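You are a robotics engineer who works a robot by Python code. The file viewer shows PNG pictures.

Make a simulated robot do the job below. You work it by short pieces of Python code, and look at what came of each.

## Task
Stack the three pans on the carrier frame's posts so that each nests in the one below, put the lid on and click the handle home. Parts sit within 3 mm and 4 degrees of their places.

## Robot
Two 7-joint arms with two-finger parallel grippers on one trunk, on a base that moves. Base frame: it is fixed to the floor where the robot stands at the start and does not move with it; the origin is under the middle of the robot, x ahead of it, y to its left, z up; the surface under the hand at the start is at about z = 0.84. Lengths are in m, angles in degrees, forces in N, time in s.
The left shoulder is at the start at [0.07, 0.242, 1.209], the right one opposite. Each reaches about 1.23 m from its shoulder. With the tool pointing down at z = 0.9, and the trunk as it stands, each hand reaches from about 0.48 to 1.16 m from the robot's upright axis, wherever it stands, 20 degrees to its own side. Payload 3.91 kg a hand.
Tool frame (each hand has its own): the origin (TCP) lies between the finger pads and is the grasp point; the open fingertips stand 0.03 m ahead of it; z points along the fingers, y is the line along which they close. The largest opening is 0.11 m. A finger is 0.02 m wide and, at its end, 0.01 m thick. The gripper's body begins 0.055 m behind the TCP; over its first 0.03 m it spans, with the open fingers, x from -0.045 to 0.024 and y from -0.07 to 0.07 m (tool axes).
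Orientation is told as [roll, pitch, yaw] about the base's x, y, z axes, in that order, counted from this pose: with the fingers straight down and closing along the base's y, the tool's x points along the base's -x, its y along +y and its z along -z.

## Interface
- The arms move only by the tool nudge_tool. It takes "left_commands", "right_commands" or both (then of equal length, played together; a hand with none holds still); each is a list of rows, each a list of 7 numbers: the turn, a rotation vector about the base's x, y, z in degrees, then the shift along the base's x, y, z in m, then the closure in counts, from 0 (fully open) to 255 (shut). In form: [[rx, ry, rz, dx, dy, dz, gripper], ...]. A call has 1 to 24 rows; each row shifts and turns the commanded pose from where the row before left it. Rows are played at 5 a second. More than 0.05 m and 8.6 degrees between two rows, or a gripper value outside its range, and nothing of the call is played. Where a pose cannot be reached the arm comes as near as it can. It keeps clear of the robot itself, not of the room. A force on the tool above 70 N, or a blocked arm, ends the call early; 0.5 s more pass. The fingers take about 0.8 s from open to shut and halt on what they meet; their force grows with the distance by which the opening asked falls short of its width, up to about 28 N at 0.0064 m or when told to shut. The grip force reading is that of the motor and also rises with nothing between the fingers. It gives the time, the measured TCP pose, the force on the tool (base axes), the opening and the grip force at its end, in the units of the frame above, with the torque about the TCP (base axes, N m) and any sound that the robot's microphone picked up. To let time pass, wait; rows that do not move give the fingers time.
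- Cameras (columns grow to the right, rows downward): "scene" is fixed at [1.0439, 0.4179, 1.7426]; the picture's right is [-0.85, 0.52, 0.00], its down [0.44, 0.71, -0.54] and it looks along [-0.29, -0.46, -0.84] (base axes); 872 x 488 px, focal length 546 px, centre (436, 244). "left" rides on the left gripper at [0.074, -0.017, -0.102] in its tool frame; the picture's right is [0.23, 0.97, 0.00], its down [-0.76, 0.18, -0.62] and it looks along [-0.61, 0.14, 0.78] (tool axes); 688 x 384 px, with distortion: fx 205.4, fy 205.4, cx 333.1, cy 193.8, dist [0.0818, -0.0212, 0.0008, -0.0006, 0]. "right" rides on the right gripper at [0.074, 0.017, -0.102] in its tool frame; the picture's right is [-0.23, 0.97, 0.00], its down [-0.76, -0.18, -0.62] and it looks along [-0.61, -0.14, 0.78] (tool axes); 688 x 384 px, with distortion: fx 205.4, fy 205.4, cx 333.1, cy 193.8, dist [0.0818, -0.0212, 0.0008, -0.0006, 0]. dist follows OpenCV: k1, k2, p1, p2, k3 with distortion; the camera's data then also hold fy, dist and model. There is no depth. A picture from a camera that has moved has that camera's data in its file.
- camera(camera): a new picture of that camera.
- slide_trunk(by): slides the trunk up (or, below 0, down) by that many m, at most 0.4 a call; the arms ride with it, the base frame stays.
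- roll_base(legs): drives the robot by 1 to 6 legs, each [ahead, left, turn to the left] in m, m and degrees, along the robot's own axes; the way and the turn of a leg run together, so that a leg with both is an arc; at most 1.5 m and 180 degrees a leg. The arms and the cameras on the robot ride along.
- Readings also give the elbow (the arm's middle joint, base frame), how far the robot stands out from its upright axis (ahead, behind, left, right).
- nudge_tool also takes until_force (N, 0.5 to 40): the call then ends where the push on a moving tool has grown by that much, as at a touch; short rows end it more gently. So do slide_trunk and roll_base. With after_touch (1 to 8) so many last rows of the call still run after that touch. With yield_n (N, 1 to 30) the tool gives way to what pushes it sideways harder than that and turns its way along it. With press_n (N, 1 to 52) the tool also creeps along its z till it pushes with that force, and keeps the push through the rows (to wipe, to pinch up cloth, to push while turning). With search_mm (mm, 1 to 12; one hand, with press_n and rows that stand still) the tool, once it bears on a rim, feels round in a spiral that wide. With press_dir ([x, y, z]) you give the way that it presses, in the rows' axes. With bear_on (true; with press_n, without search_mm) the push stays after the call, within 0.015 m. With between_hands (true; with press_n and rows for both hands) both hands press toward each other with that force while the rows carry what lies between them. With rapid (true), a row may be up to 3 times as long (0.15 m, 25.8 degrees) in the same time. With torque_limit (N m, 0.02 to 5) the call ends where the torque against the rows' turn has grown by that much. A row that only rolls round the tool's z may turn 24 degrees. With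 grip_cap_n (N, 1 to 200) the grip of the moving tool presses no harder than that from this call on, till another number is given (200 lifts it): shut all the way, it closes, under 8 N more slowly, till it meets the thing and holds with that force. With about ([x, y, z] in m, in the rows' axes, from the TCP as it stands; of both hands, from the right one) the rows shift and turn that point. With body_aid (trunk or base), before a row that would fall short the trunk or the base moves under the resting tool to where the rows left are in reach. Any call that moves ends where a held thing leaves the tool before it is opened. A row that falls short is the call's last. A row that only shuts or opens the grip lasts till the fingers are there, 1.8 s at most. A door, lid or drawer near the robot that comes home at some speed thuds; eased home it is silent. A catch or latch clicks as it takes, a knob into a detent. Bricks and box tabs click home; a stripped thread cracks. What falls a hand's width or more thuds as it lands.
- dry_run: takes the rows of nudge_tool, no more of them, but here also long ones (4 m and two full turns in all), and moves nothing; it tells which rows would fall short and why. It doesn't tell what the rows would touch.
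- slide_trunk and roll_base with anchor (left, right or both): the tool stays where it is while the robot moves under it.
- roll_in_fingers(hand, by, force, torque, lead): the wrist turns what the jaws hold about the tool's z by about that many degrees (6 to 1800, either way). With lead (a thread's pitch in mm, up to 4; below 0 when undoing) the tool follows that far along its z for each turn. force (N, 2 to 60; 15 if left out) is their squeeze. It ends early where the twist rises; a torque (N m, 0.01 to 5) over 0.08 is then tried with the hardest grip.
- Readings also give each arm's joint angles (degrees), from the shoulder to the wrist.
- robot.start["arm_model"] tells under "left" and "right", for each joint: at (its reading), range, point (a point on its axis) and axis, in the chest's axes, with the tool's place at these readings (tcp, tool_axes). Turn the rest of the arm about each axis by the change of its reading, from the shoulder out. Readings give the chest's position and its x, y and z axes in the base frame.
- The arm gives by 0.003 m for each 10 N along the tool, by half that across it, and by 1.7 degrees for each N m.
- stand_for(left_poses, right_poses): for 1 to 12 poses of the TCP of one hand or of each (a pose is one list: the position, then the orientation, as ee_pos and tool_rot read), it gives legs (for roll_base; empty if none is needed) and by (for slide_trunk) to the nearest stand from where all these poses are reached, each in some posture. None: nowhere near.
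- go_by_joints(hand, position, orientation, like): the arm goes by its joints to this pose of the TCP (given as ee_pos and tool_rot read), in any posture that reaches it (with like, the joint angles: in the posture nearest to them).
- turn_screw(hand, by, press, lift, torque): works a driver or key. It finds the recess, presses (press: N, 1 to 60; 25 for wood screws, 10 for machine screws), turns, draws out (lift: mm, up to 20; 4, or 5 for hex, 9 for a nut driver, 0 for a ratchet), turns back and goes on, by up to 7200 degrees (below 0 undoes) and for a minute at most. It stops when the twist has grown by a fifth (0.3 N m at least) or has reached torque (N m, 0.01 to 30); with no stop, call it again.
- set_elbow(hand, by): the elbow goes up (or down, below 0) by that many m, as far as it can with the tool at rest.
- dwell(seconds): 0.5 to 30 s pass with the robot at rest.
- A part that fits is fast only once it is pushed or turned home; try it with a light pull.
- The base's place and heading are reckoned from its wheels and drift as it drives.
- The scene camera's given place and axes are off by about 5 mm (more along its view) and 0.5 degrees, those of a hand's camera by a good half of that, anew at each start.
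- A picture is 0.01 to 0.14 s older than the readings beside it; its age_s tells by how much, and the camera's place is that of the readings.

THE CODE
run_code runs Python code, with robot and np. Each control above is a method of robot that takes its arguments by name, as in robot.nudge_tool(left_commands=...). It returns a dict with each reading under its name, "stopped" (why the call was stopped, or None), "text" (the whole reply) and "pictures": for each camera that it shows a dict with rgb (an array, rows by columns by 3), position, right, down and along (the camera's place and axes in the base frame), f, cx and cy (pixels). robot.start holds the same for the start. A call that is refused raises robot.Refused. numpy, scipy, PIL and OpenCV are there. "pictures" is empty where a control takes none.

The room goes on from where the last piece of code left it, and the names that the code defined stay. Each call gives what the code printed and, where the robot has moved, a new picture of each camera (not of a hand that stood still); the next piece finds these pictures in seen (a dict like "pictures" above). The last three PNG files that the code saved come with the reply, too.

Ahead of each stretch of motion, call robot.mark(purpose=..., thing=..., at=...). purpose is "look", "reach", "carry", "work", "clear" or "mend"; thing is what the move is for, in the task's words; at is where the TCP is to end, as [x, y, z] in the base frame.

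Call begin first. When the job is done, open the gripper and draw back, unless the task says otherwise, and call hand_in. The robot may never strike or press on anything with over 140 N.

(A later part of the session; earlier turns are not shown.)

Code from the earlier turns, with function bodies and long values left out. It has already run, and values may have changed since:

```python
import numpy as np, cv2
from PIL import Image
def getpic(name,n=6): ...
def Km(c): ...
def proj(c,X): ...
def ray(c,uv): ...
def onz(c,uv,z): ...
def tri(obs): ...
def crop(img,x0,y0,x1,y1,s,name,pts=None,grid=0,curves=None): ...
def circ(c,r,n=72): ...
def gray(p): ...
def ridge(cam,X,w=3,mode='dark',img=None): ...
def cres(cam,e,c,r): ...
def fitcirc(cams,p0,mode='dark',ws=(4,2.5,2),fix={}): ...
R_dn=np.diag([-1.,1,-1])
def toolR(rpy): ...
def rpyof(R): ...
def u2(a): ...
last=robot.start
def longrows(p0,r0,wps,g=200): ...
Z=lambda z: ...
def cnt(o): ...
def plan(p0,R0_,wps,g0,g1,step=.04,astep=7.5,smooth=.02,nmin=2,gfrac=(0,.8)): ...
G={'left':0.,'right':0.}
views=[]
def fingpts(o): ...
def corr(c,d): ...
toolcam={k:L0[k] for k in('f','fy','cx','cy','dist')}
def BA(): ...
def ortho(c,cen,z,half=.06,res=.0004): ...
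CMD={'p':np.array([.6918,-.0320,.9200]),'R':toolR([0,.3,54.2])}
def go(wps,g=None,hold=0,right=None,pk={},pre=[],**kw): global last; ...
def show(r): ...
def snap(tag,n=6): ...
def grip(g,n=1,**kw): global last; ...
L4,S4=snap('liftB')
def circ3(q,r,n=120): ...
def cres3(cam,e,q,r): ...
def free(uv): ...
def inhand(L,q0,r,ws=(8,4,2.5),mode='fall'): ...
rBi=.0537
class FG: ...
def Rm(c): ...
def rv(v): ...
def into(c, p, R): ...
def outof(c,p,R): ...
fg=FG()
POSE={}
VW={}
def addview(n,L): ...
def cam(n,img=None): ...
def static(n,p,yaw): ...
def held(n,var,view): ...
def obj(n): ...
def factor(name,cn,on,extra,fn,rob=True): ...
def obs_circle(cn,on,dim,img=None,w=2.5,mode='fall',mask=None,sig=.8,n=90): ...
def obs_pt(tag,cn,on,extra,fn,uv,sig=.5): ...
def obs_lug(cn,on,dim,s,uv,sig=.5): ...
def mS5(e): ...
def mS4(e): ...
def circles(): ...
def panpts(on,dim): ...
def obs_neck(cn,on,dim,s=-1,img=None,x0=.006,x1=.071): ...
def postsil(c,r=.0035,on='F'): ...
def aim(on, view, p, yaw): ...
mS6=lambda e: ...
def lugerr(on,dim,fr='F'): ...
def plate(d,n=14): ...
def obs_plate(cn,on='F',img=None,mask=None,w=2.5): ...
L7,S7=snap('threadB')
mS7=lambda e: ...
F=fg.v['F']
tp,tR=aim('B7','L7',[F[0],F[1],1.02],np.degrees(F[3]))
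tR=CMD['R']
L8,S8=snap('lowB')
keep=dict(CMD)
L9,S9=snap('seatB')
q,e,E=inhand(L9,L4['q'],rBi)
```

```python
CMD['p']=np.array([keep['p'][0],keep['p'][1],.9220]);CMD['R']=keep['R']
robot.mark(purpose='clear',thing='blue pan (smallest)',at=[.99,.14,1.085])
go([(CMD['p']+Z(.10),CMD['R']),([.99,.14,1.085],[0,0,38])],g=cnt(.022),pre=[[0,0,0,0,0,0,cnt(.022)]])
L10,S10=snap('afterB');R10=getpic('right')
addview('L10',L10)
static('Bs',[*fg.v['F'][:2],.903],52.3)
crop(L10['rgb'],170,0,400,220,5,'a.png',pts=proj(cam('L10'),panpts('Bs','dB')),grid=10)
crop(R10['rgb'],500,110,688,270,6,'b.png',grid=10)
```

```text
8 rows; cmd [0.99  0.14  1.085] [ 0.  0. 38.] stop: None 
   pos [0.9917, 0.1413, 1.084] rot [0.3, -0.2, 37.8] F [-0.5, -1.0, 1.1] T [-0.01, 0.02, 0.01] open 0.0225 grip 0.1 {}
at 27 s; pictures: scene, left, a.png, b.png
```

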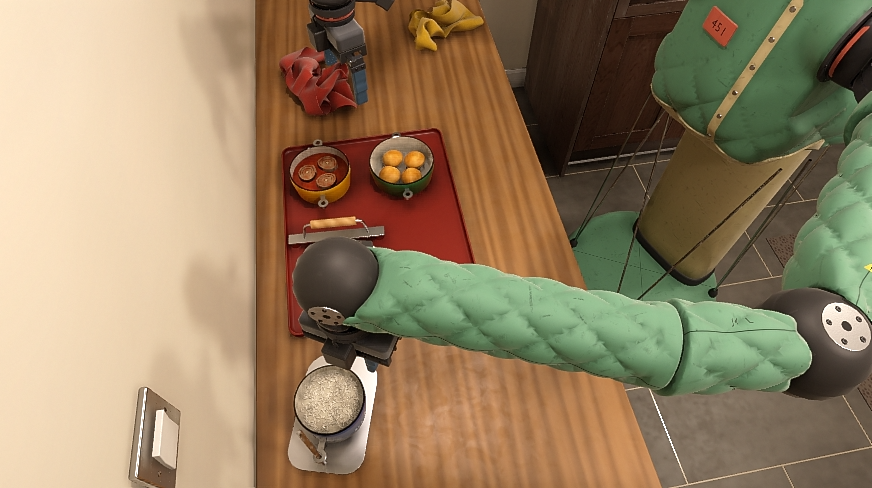

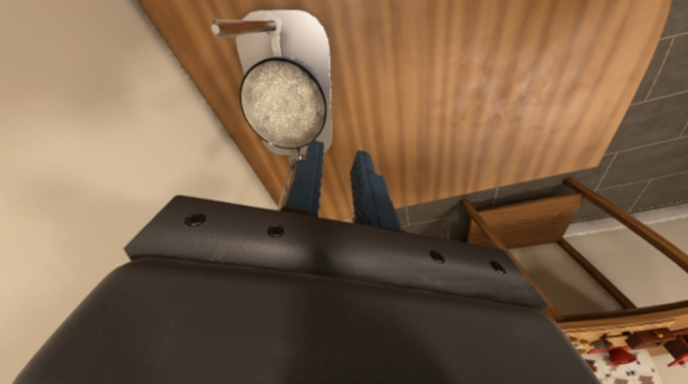

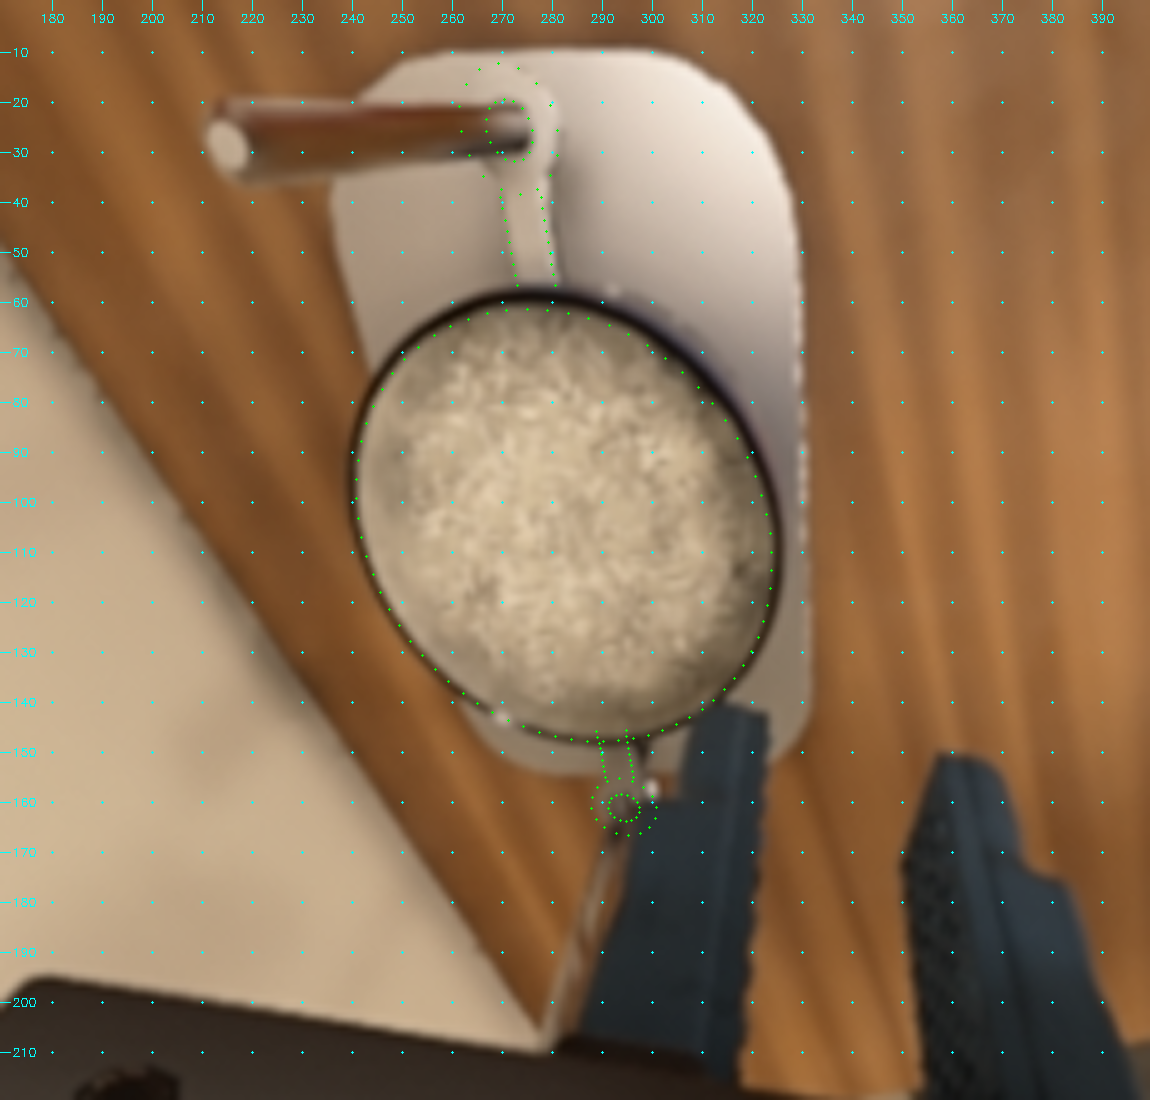

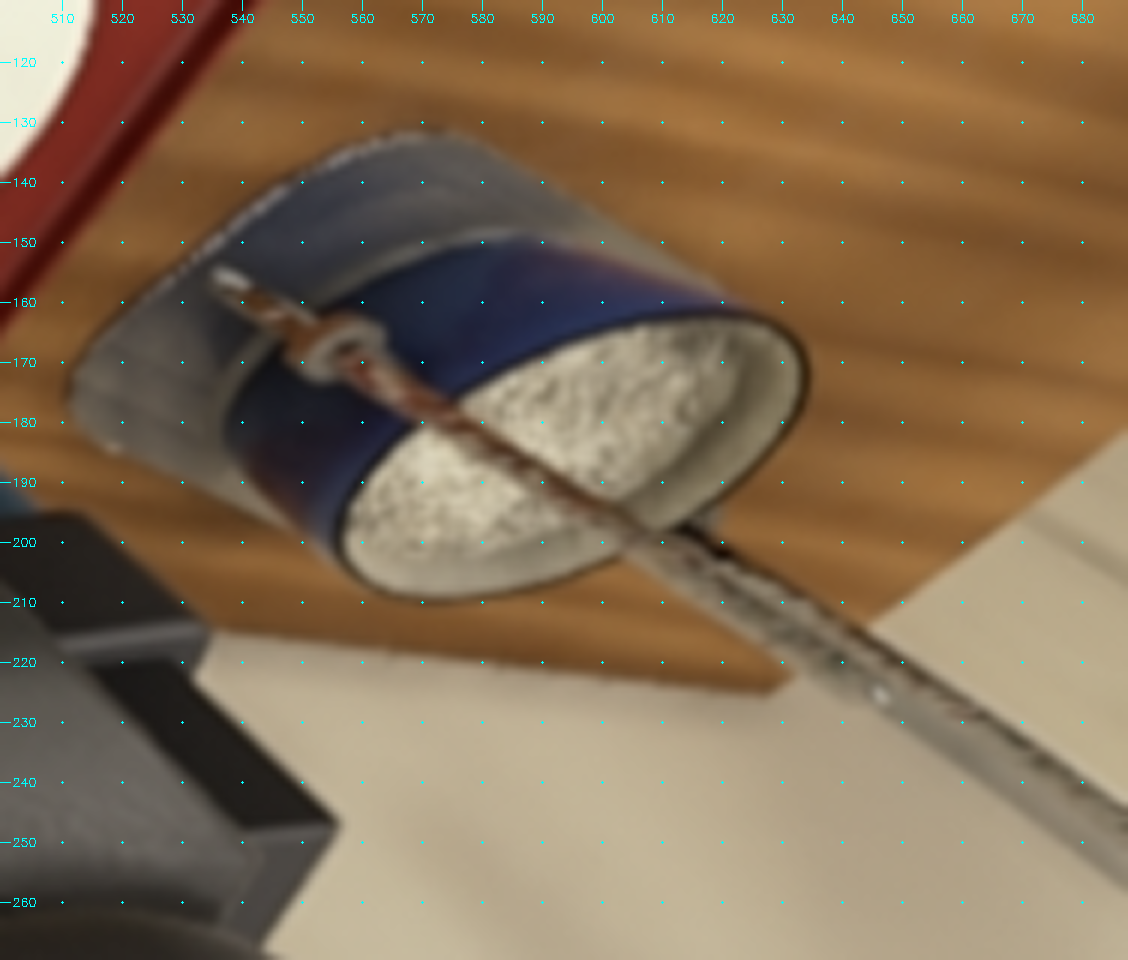

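```python
fg.var('tip',[.002],.002)
obs_pt('flat','L10','F',['sp','tip'],lambda sp,t:[-sp[0],0,t[0]],(215.2,28.5),.5)
for i in range(2):
    obs_circle('L10','Bs','dB',mask=lambda e:(e[:,0]<308)|(e[:,1]<136));obs_circle('S','Bs','dB',S10,mask=lambda e:e[:,1]>372);obs_plate('L10',mask=lambda e:(e[:,1]<16)|((e[:,0]>315)&(e[:,1]<135))|((e[:,1]>40)&(e[:,1]<68)));fg.solve()
for k in['F','Bs','B','tip','dF','H','hB','Y','dY','sp']:print(k,fg.v[k],fg.sd(k))
lugerr('Bs','dB')
def act(n):
    p,R=POSE[n](fg.v[n]);c=VW[n]['cmd'];print(n,'actual',p,np.round(rpyof(R),2),'act-cmd mm',np.round((p-c['p'])*1000,1),np.round(rpyof(R)-rpyof(c['R']),2));return p,R
for n in['L4','L5','L6','L7','L10']:act(n)
Y=fg.v['Y'];gY=np.r_[Y[:2],0]+(fg.v['dY'][0]+.0011)*u2(144)
rr=plan(last['right_ee_pos'],toolR([0,0,0]),[([.56,-.62,1.126],[0,0,0])],0,0,step=.045)
lr=plan(CMD['p'],CMD['R'],[([.87,-.12,1.085],[0,0,48]),(gY+Z(1.0),[0,0,54]),(gY+Z(.95),[0,0,54])],G['left'],G['left'])
print(robot.dry_run(left_commands=lr,right_commands=(rr+[[0]*7]*24)[:len(lr)])['text'])
robot.mark(purpose='reach',thing='yellow pan (middle size)',at=list(map(float,gY+Z(.913))))
go([([.87,-.12,1.085],[0,0,48]),(gY+Z(1.0),[0,0,54]),(gY+Z(.95),[0,0,54])],right=rr)
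L11,S11=snap('aboveY');addview('L11',L11)
for w in(4,3):obs_circle('L11','Y','dY',w=w);fg.solve()
act('L11');print(fg.v['Y'],fg.v['dY'],last['right_ee_pos'],last['right_elbow'])
crop(L11['rgb'],120,0,400,220,4,'a.png',pts=proj(cam('L11'),panpts('Y','dY')),grid=10)
```

```text
F [1.0527 0.1092 1.0274 0.9145] [0.0006 0.0007 0.0014 0.0025]
Bs [1.0519 0.1088 0.9011 0.9128] [0.0006 0.0007 0.0014 0.4994]
B [ 0.7369 -0.066   0.9018  1.2   ] [0.0005 0.0006 0.0012 0.0027]
tip [0.0031] [0.0011]
dF [0.1875] [0.0009]
H [-0.0032  0.0023  0.0014  0.0013  0.0011  0.0032] [0.0005 0.0005 0.0013 0.0013 0.0015 0.0015]
hB [-0.0001 -0.0541  0.02   -0.0063 -0.0034  0.2835] [0.0006 0.0004 0.0012 0.0039 0.004  0.0026]
Y [ 0.8614 -0.3392  0.8958  1.2015] [0.0008 0.0009 0.0015 0.007 ]
dY [0.0585 0.0131] [0.0003 0.0007]
sp [0.0831] [0.0002]
lug-post mm [  -0.88   -0.29 -139.71   -0.65   -0.47 -139.71] sd [32.85 25.39  1.04 32.86 25.39  1.04]
L4 actual [ 0.6936 -0.0322  0.96  ] [ 0.28  0.12 54.07] act-cmd mm [1.2 0.3 0.8] [ 0.28 -0.18 -0.13]
L5 actual [0.9267 0.1675 1.0933] [-0.08 -0.25 37.37] act-cmd mm [1.7 2.5 3.3] [-0.08 -0.25 -0.03]
L6 actual [1.019  0.1508 1.0711] [-0.31  0.04 36.26] act-cmd mm [0.5 0.7 0.9] [-0.03 -0.47  0.06]
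L7 actual [1.0224 0.1532 1.0448] [-0.13  0.33 35.99] act-cmd mm [2.2 0.9 2. ] [ 0.18 -0.32 -0.07]
L10 actual [0.991  0.1414 1.0846] [ 0.34 -0.17 37.8 ] act-cmd mm [ 1.   1.4 -0.4] [ 0.34 -0.17 -0.2 ]
every row is in reach
16 rows; cmd [ 0.8132 -0.3041  0.95  ] [ 0.  0. 54.] stop: None 
   pos [0.8143, -0.3063, 0.9499] rot [0.3, -0.3, 53.7] F [0.9, 0.0, 0.0] T [0.02, -0.01, -0.01] open 0.0225 grip 0.1 {}
L11 actual [ 0.8143 -0.3064  0.9489] [ 0.34 -0.3  53.7 ] act-cmd mm [ 1.1 -2.2 -1.1] [ 0.34 -0.3  -0.3 ]
[ 0.8614 -0.3391  0.897   1.2022] [0.0588 0.0133] [0.5591, -0.6204, 1.1286] [0.09, -0.7859, 1.2234]
at 31 s; pictures: scene, right, left, a.png
```

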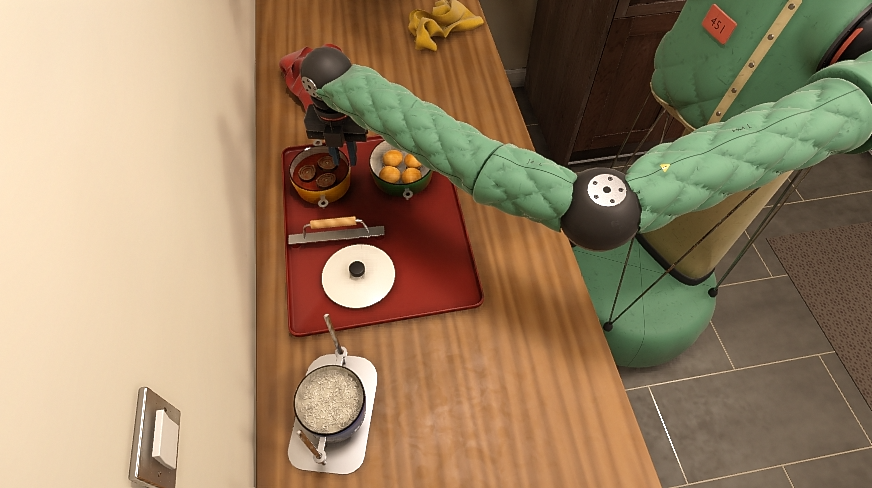

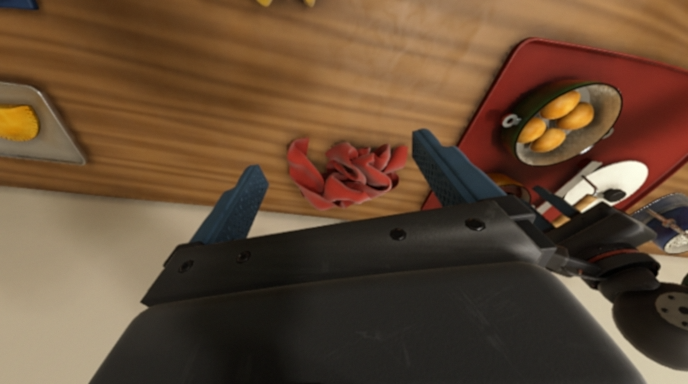

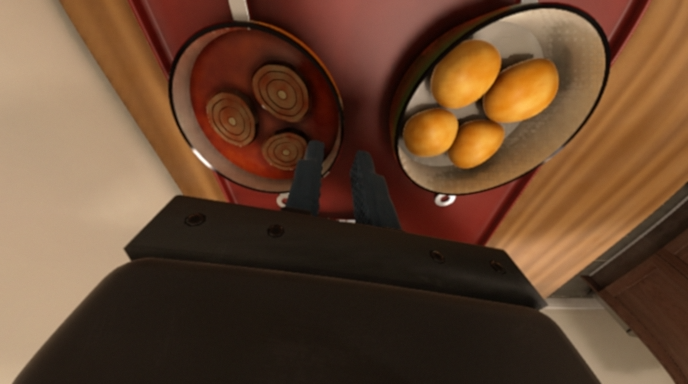

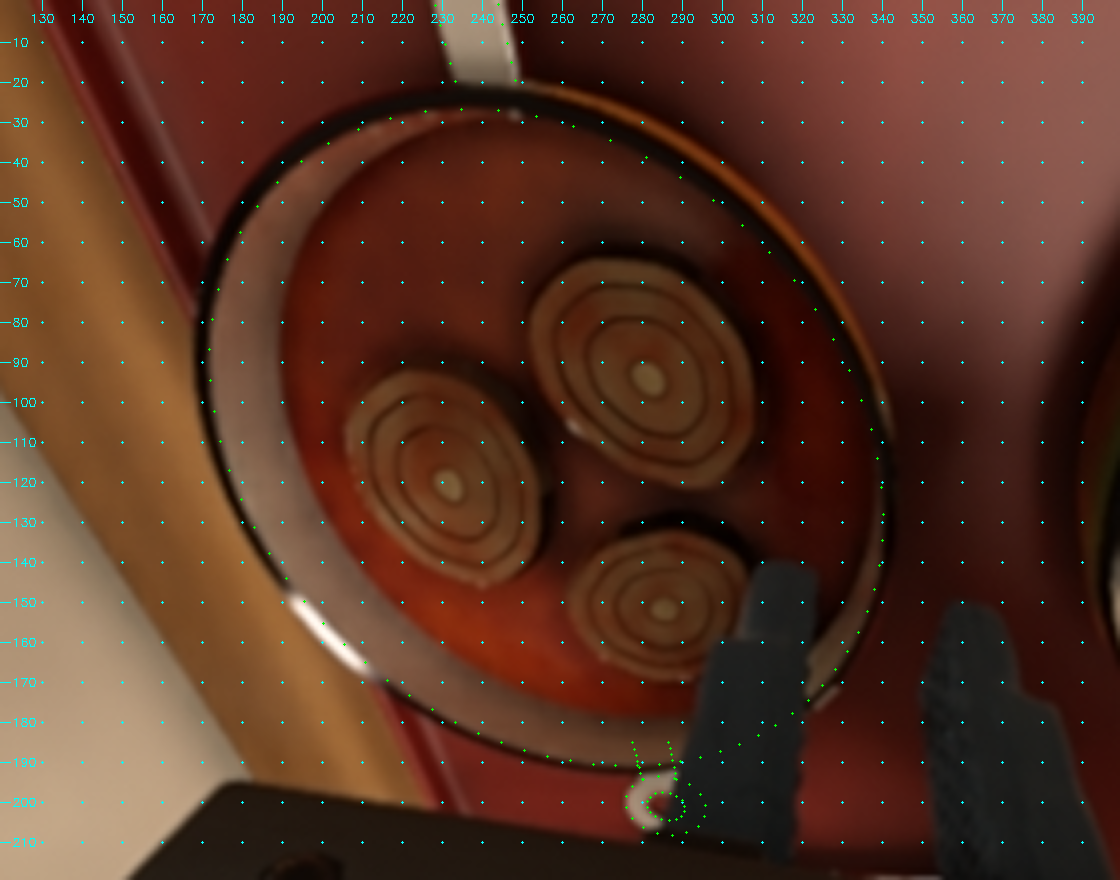

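```python
obs_neck('L11','Y','dY')
for w in(4,3):obs_circle('L11','G','dG',w=w);fg.solve()
Y=fg.v['Y'];gY=np.r_[Y[:2],0]+(fg.v['dY'][0]+.0011)*u2(143.8)
p,R=act('L11');tp=CMD['p']+(gY+Z(Y[2]+.03-.0125))-p;print(Y,gY,tp)
keep={'p':tp,'R':CMD['R']}
go([(tp,CMD['R'])],pk=dict(step=.004),until_force=3)
L12,S12=snap('atY')
TC=cam('T')
q,e,E=inhand(L12,[0,-.06,.018,0,0],fg.v['dY'][0],ws=(5,3,2));print(q[:3],np.degrees(q[3:]),e)
crop(L12['rgb'],100,0,400,220,4,'a.png',pts=proj(TC,circ3(q,fg.v['dY'][0])),grid=10)
```

```text
L11 actual [ 0.8143 -0.3063  0.9491] [ 0.35 -0.31 53.71] act-cmd mm [ 1.1 -2.2 -0.9] [ 0.35 -0.31 -0.29]
[ 0.8615 -0.339   0.897   1.1983] [ 0.8131 -0.3036  0.    ] [ 0.812  -0.3014  0.9154]
11 rows; cmd [ 0.8136 -0.3015  0.9155] [ 0.3 -0.3 53.7] stop: stopped in row 11 (left hand): the force on the tool changed by as much as was asked; the commanded pose now lies on the row's line, as far along as the tool got 
   pos [0.8136, -0.3015, 0.9155] rot [0.3, -0.3, 53.7] F [0.5, 0.1, -0.3] T [0.01, 0.0, 0.02] open 0.0225 grip 0.0 {}
[ 0.0013 -0.0604  0.0179] [0.1982 0.3024] 0.0977502293148951
at 34 s; pictures: scene, left, a.png
```

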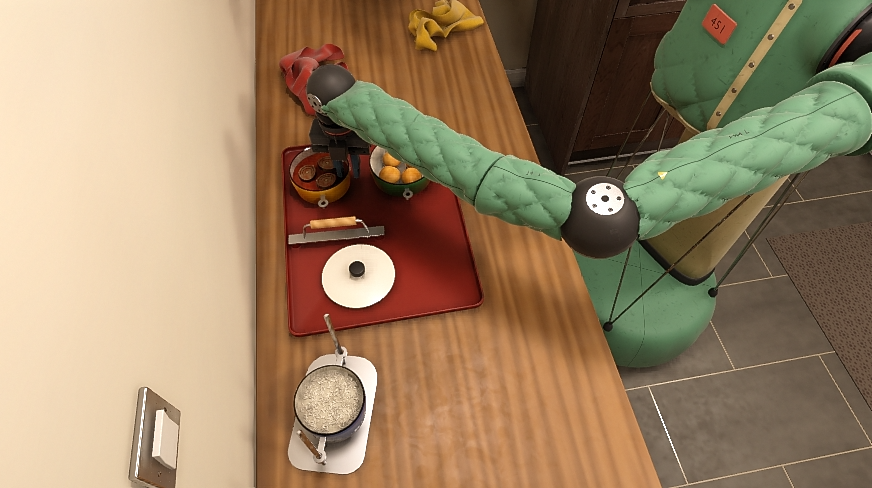

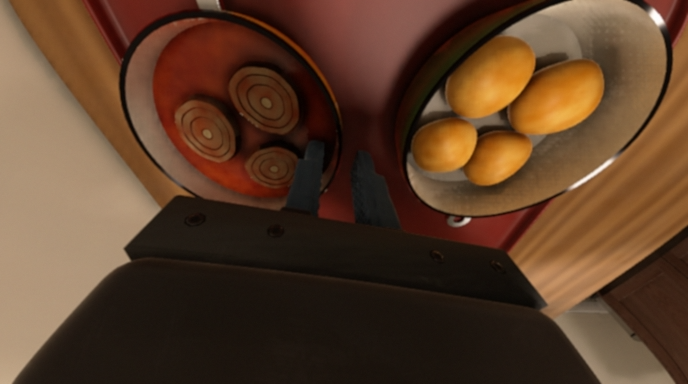

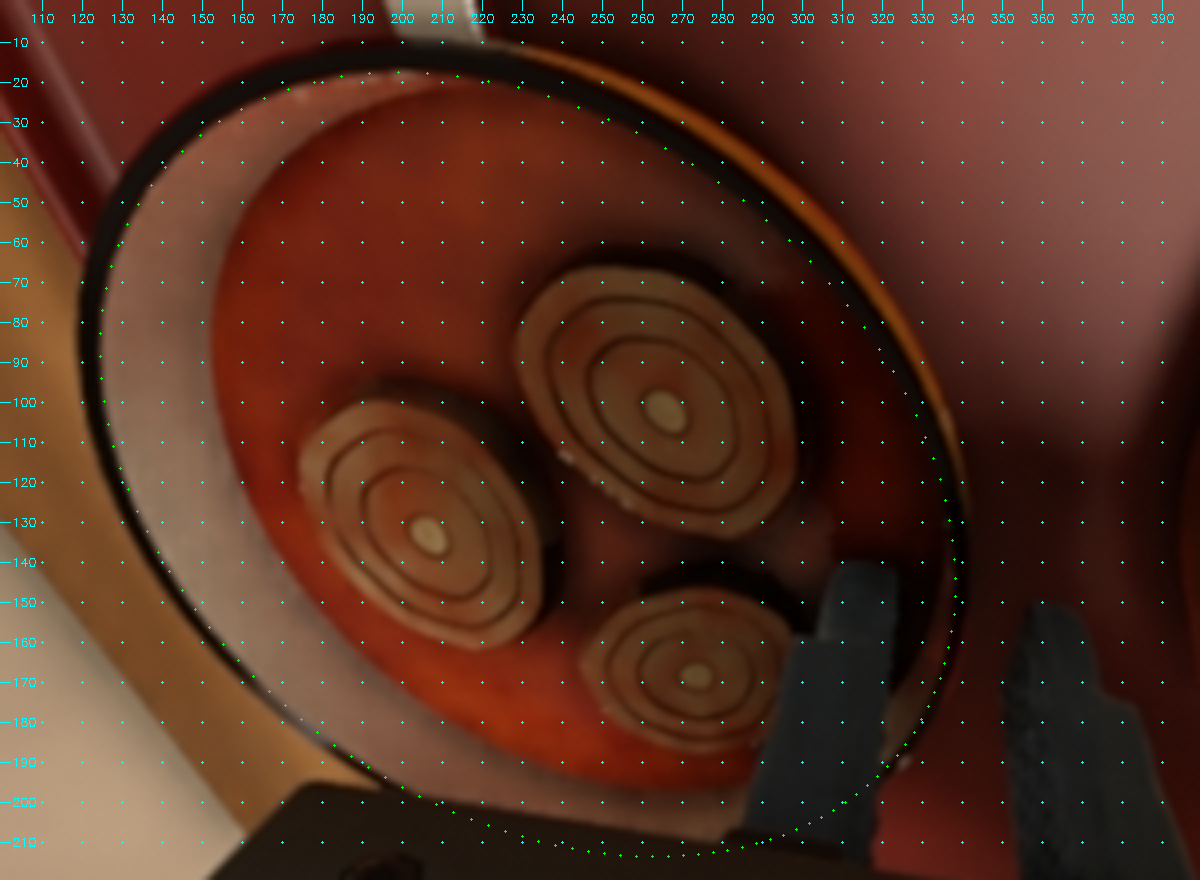

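```python
CMD['p']=keep['p']+Z(.0006);CMD['R']=keep['R']
go([(CMD['p']+CMD['R']@[.0012,-.0005,0],CMD['R'])],g=255,hold=3,pk=dict(gfrac=(0,.5)))
L13,S13=snap('gripY')
q,e,E=inhand(L13,q,fg.v['dY'][0],ws=(5,3,2));print(q[:3],np.degrees(q[3:]),e)
assert .002<last['left_opening']<.006 and last['left_finger_force']>24
def handfor(h,p,yaw):
    Ro=rv([h[3],h[4],0])@R_dn@rv([0,0,h[5]]);R=rv([0,0,np.radians(yaw)])@Ro.T;return np.array(p)-R@h[:3],R
F=fg.v['F'];hY=np.r_[q[:3]+[0,0,.0006],-.006,-.003,np.radians(15)]
tp,tR=handfor(hY,[F[0],F[1],1.055],np.degrees(F[3]));tp=tp-[.0018,.001,.0015];tR=rv(np.radians([0,.3,0]))@tR;print(tp,rpyof(tR))
W=[(CMD['p']+Z(.07),CMD['R']),([.90,-.12,1.13],[0,0,47]),([tp[0],tp[1],1.13],tR),(tp,tR)]
d=robot.dry_run(left_commands=plan(CMD['p'],CMD['R'],W,255,255,step=.036,smooth=.015));print(d['text'])
assert 'every row' in d['text']
robot.mark(purpose='carry',thing='yellow pan (middle size)',at=[float(tp[0]),float(tp[1]),.97])
go(W,pk=dict(step=.036,smooth=.015))
L14,S14=snap('hoverY')
q,e,E=inhand(L14,q,fg.v['dY'][0],ws=(5,3,2));print(q[:3],np.degrees(q[3:]),e)
addview('L14',L14);fg.var('hY',np.r_[q,np.radians(15)],[.01]*3+[.1]*3);held('Y14','hY','L14')
crop(S14['rgb'],255,320,365,445,9,'a.png',pts=proj(cam('S'),panpts('Y14','dY')),grid=10)
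crop(S14['rgb'],278,410,318,445,24,'b.png',grid=5)
```

```text
5 rows; cmd [ 0.8117 -0.3027  0.916 ] [ 0.  0. 54.] stop: None 
   pos [0.814, -0.3031, 0.9153] rot [0.0, -0.3, 53.8] F [-1.1, 1.0, 0.0] T [0.04, 0.08, -0.02] open 0.0036 grip 28.3 {'left_mean force': [-1.38, 0.53, -0.18], 'right_mean force': [0.03, -0.27, -0.22]}
[ 0.0002 -0.0597  0.0187] [0.2533 0.4476] 0.11023478499433333
[1.0148 0.1558 1.0724] [-0.1615  0.4102 37.4043]
every row is in reach
21 rows; cmd [1.0148 0.1558 1.0724] [-0.16  0.41 37.4 ] stop: None 
   pos [1.018, 0.1565, 1.0739] rot [-0.1, 0.1, 37.2] F [0.3, 0.5, -4.6] T [0.17, 0.16, 0.02] open 0.0036 grip 28.2 {}
[ 0.     -0.06    0.0195] [-0.4042  0.2892] 0.09585298746088948
at 41 s; pictures: scene, left, a.png, b.png
```

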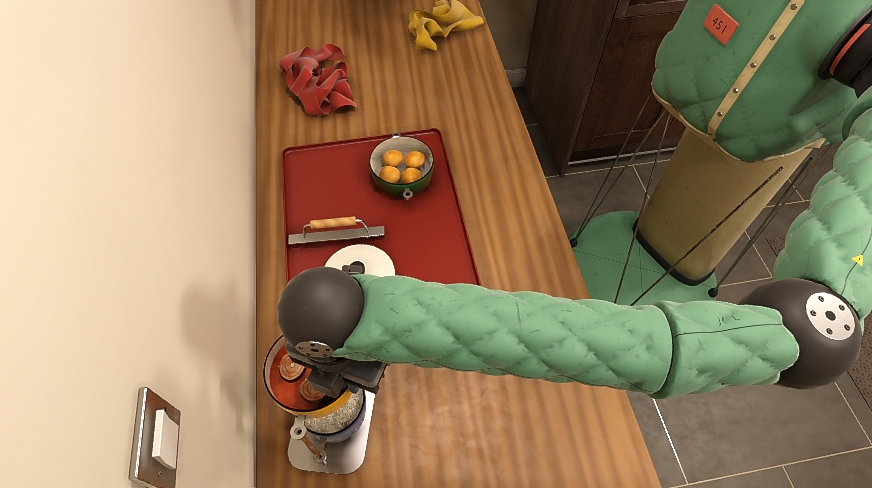

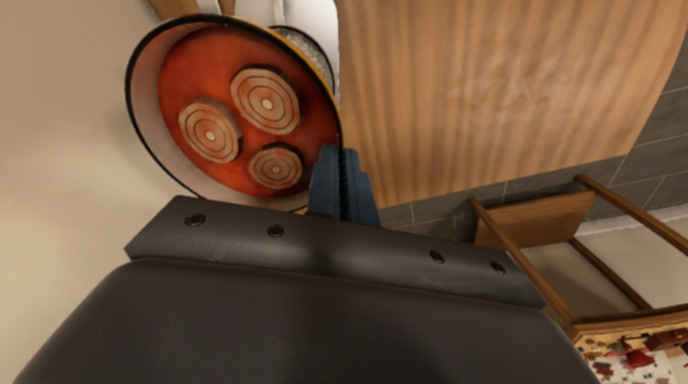

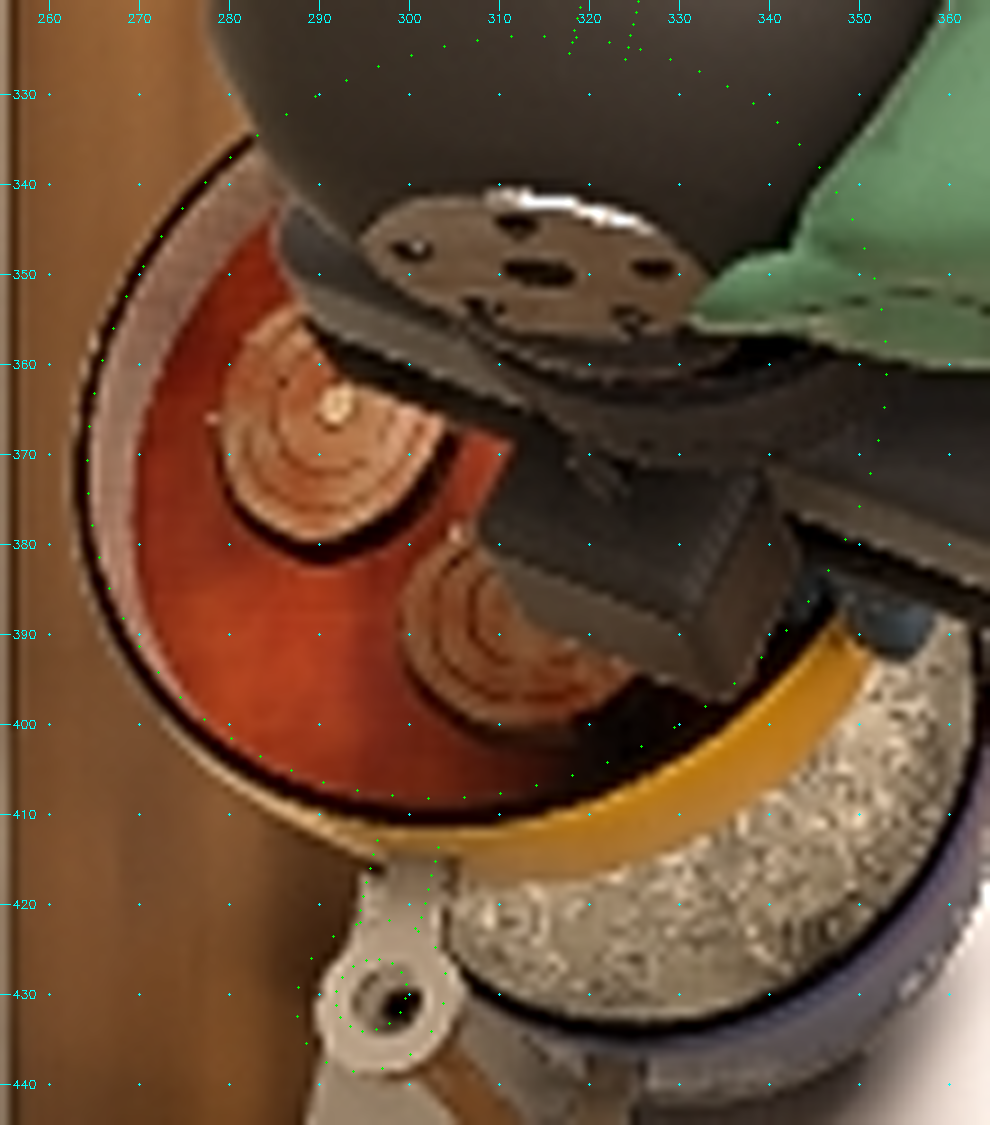

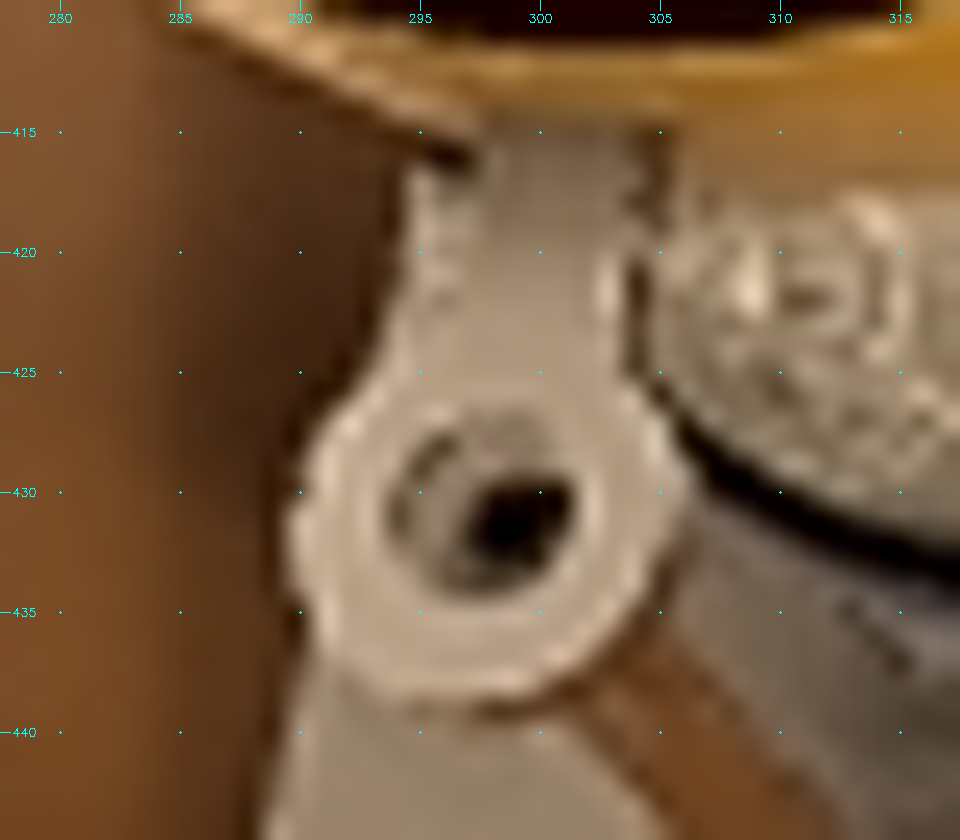

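```python
obs_lug('S','Y14','dY',1,(297.4,430.6),.3)
m=lambda e:((e[:,0]<281)&(e[:,1]>338))|((e[:,1]>390)&(e[:,0]<312))
for i in range(2):
    obs_circle('L14','Y14','dY',w=3);obs_circle('S','Y14','dY',S14,mask=m);obs_plate('L14',mask=lambda e:((e[:,0]>330)&(e[:,1]<70)))
    obs_circle('L14','Bs','dB',mask=lambda e:(e[:,0]>283)&(e[:,1]<75));fg.solve()
lugerr('Y14','dY');print(fg.v['hY'],fg.v['L14']);act('L14')
crop(L14['rgb'],170,0,350,100,7,'a.png',pts=np.vstack([proj(cam('L14'),panpts('Y14','dY')),proj(cam('L14'),panpts('Bs','dB'))]),grid=10)
F=fg.v['F'];tp,tR=aim('Y14','L14',[F[0],F[1],1.050],np.degrees(F[3]));print(tp,rpyof(tR),CMD['p'])
```

```text
lug-post mm [ 2.38 -0.21 13.43 -0.02  1.59 12.64] sd [0.58 0.54 1.34 0.44 0.45 1.14]
[-0.0002 -0.06    0.0199 -0.0069  0.0054  0.2829] [-0.      0.0006 -0.0002  0.0004  0.0004  0.    ]
L14 actual [1.0176 0.1574 1.0736] [-0.02  0.09 37.22] act-cmd mm [2.8 1.6 1.2] [ 0.14 -0.32 -0.19]
[1.0142 0.1558 1.0683] [-0.5375  0.0179 36.3697] [1.0148 0.1558 1.0724]
at 41 s; pictures: a.png
```

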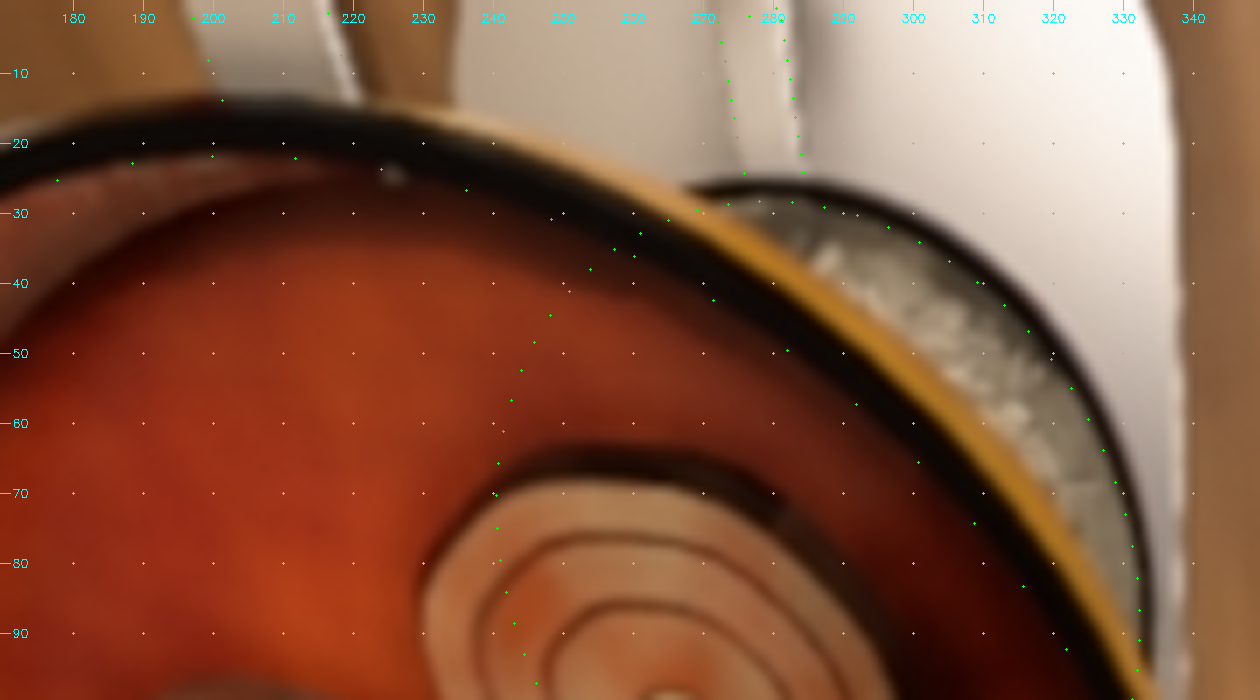

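```python
tR=toolR([-.45,.2,36.4]);keep={'p':tp,'R':tR}
go([(tp+Z(.002),tR),(tp-Z(.025),tR)],pk=dict(step=.004,astep=.6,smooth=0),until_force=3,hold=3)
L15,S15=snap('threadY')
q,e,E=inhand(L15,q,fg.v['dY'][0],ws=(5,3,2));print(q[:3],np.degrees(q[3:]),e)
if not last['stopped'] and np.linalg.norm(last['left_mean force'][:2])<.9:
    go([([tp[0],tp[1],.985],tR)],pk=dict(step=.01),until_force=4,hold=3)
    L16,S16=snap('lowY')
crop(views[-1]['S']['rgb'],255,340,385,480,7,'a.png',grid=10)
```

```text
14 rows; cmd [1.0165 0.1549 1.0624] [-0.6  0.1 36.4] stop: stopped in row 7 (left hand): the force on the tool changed by as much as was asked; the commanded pose now lies on the row's line, as far along as the tool got 
   pos [1.0165, 0.1549, 1.0624] rot [-0.6, 0.1, 36.4] F [0.3, 0.1, -3.8] T [0.17, 0.14, 0.02] open 0.0036 grip 27.7 {}
[-0.0002 -0.06    0.0196] [-0.27    0.2764] 0.10149550071449376
at 42 s; pictures: scene, left, a.png
```

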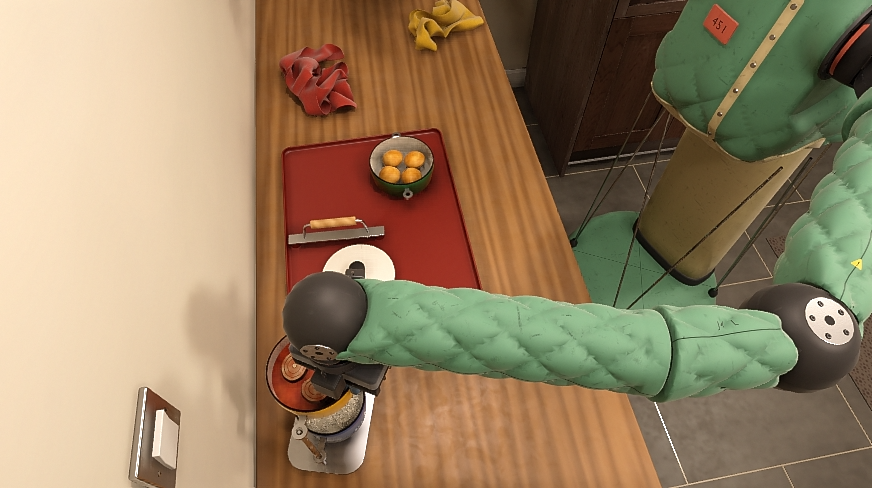

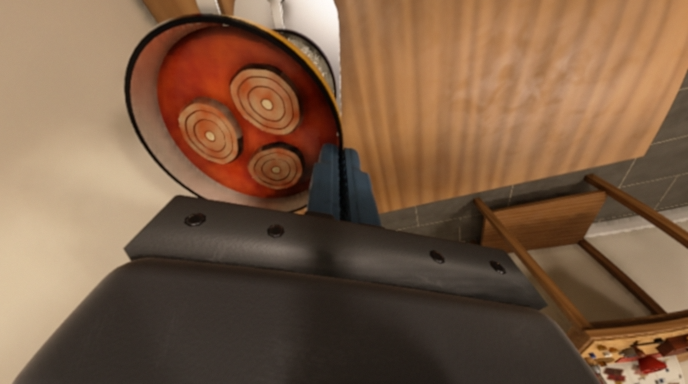

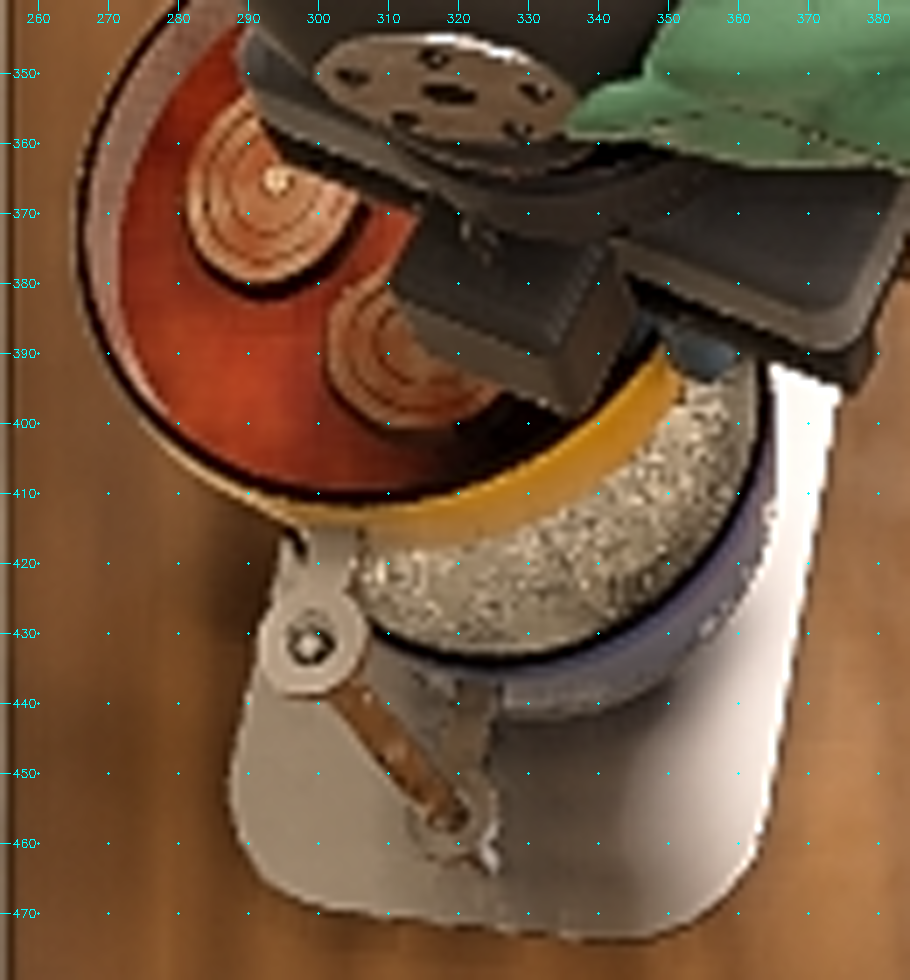

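```python
addview('L15',L15);held('Y15','hY','L15')
obs_lug('S','Y15','dY',1,(298.9,431.1),.4)
m=lambda e:((e[:,0]<283)&(e[:,1]>340))|((e[:,1]>390)&(e[:,0]<312))
for i in range(2):
    obs_circle('S','Y15','dY',S15,mask=m);obs_plate('L15',mask=lambda e:((e[:,0]>330)&(e[:,1]<70)))
    obs_circle('L15','Bs','dB',mask=lambda e:(e[:,0]>295)&(e[:,1]<70));fg.solve()
lugerr('Y15','dY');print(fg.v['hY'],fg.v['L15']);act('L15')
crop(S15['rgb'],278,410,318,445,24,'b.png',grid=5,pts=proj(cam('S'),panpts('Y15','dY')))
```

```text
lug-post mm [ 0.04 -1.66  2.66 -0.64 -1.15  1.54] sd [0.52 0.5  1.32 0.42 0.46 1.14]
[-0.0002 -0.06    0.02   -0.0064  0.0059  0.284 ] [ 0.0002  0.0005 -0.0001  0.0001  0.0001  0.0003]
L15 actual [1.0165 0.1559 1.0623] [-0.54  0.01 36.41] act-cmd mm [-0.   1.  -0.1] [ 0.06 -0.09  0.01]
at 42 s; pictures: b.png
```

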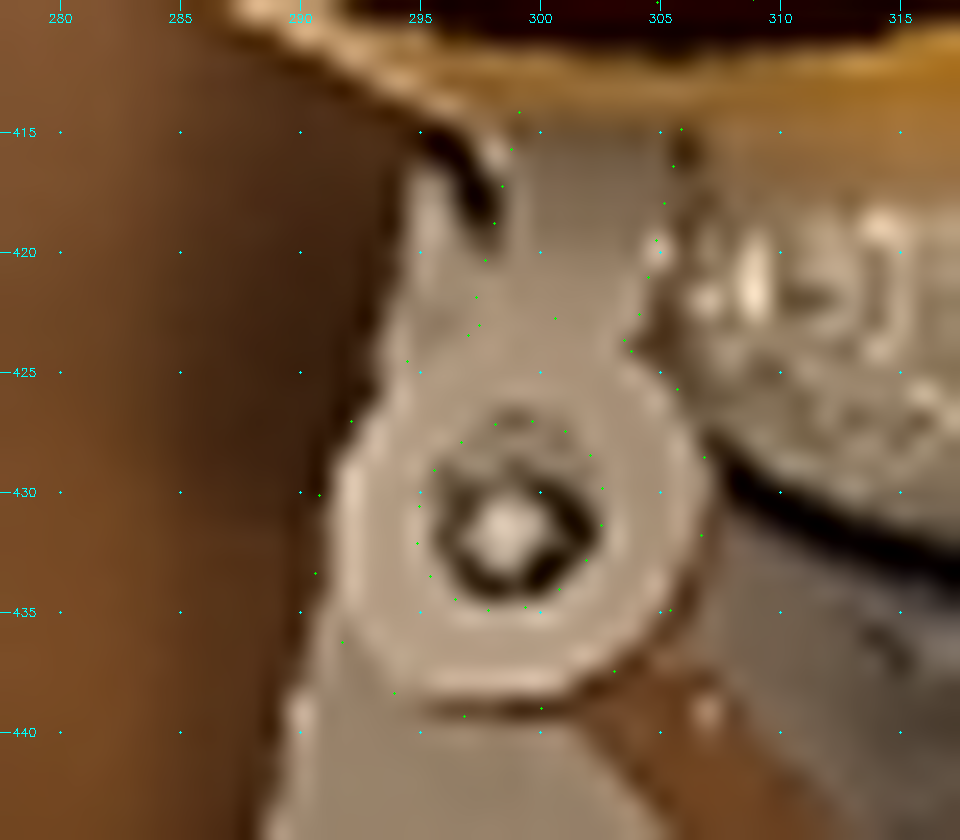

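```python
p0=CMD['p']+[.0004,.0012,0];tR=CMD['R']
go([(p0-Z(.001),tR),(p0-Z(.02),tR)],pk=dict(step=.004,smooth=0),until_force=5,hold=3)
if not last['stopped']:
    f=np.array(last['left_mean force'][:2]);n=np.linalg.norm(f)
    if n>.9: p0[:2]+=f/n*min(.0012,.0006+n*.0002)
    go([([p0[0],p0[1],1.035],tR),([p0[0],p0[1],.986],tR)],pk=dict(step=.01,smooth=0),until_force=4,hold=3)
L16,S16=snap('lowY')
q,e,E=inhand(L16,q,fg.v['dY'][0],ws=(5,3,2));print(q[:3],np.degrees(q[3:]),e)
crop(S16['rgb'],255,300,385,480,6,'a.png',grid=10)
```

```text
11 rows; cmd [1.0169 0.1561 1.0424] [-0.6  0.1 36.4] stop: None 
   pos [1.0176, 0.1565, 1.0428] rot [-0.6, 0.0, 36.4] F [0.7, 0.0, -3.7] T [0.22, 0.12, 0.02] open 0.0036 grip 27.9 {'left_mean force': [-0.16, 0.16, -3.99], 'right_mean force': [0.03, 0.28, -0.02]}
11 rows; cmd [1.0169 0.1561 0.986 ] [-0.6  0.1 36.4] stop: None 
   pos [1.0163, 0.1576, 0.9854] rot [-0.2, -0.2, 36.4] F [0.9, -0.6, -4.0] T [0.21, 0.12, -0.02] open 0.0036 grip 27.4 {'left_mean force': [0.52, -0.15, -3.96], 'right_mean force': [-0.3, -0.08, -0.18]}
[-0.0001 -0.0601  0.0198] [-0.3949  0.2461] 0.09585568347928264
at 48 s; pictures: scene, left, a.png
```

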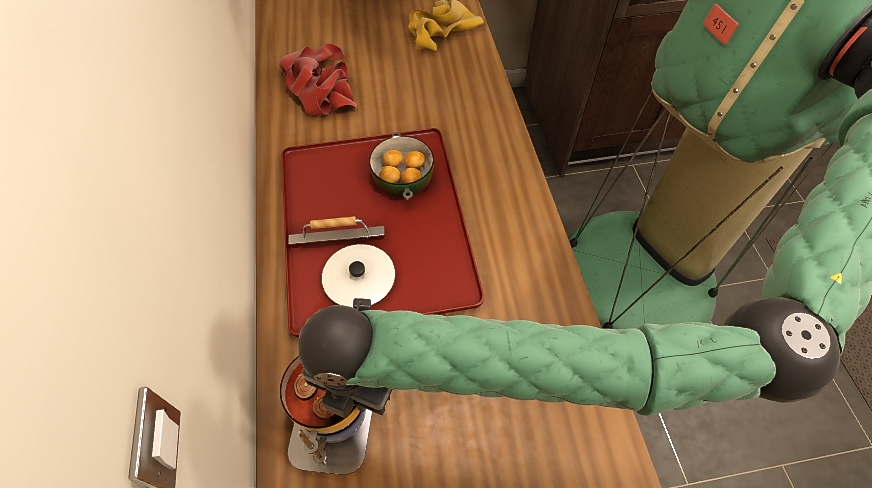

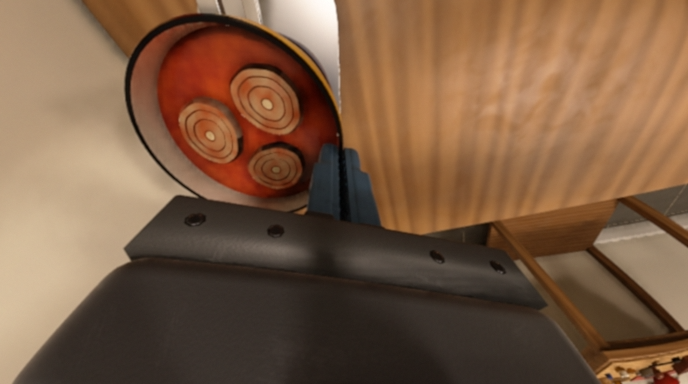

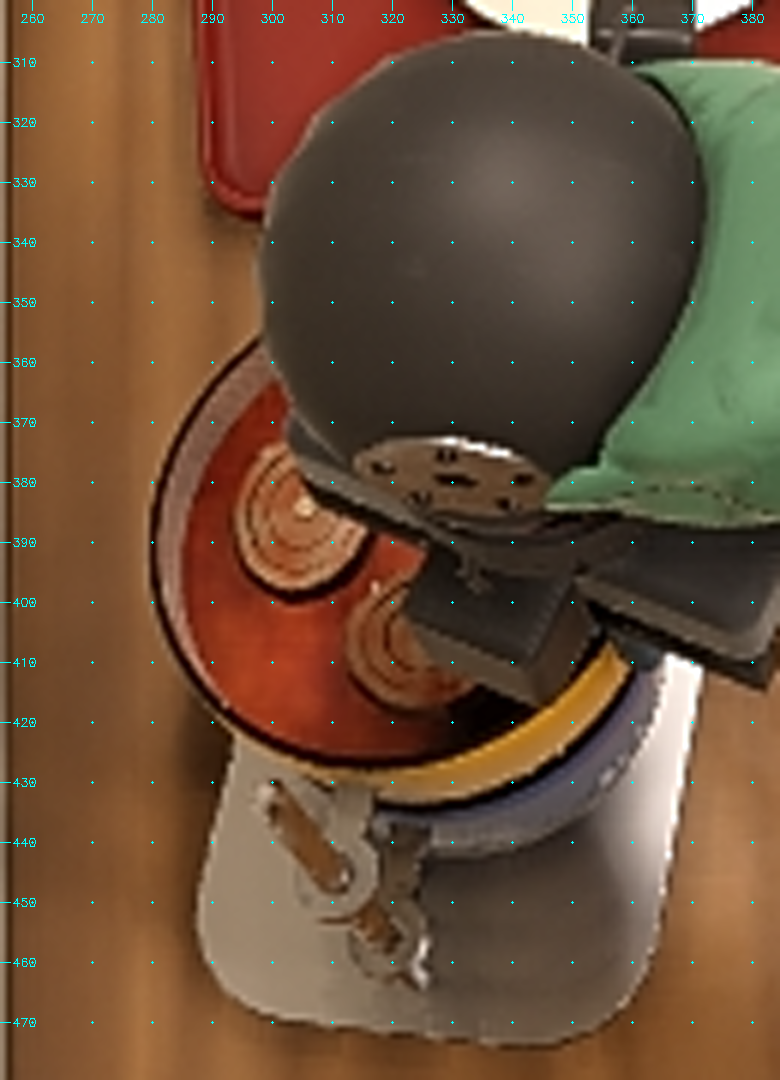

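```python
keep=dict(CMD)
go([(CMD['p']+[.0002,0,-.026],CMD['R'])],pk=dict(step=.002),until_force=5)
L17,S17=snap('seatY')
print(L17['position']-L17['R']@toolcam['position'])
q,e,E=inhand(L17,q,fg.v['dY'][0],ws=(5,3,2));print(q[:3],np.degrees(q[3:]),e)
crop(S17['rgb'],255,340,385,480,7,'a.png',grid=10)
R17=getpic('right',10);crop(R17['rgb'],608,180,688,270,10,'b.png',grid=10)
```

```text
16 rows; cmd [1.0161 0.1576 0.9719] [-0.4 -0.2 36.2] stop: stopped in row 11 (left hand): the force on the tool changed by as much as was asked; the commanded pose now lies on the row's line, as far along as the tool got 
   pos [1.0161, 0.1576, 0.9719] rot [-0.4, -0.2, 36.2] F [-1.0, -0.6, -0.7] T [0.13, -0.01, -0.02] open 0.0036 grip 28.6 {}
[1.0168 0.1576 0.9716]
[-0.0001 -0.0599  0.0195] [-0.0669  0.2551] 0.09794462170980256
at 51 s; pictures: scene, left, a.png, b.png
```

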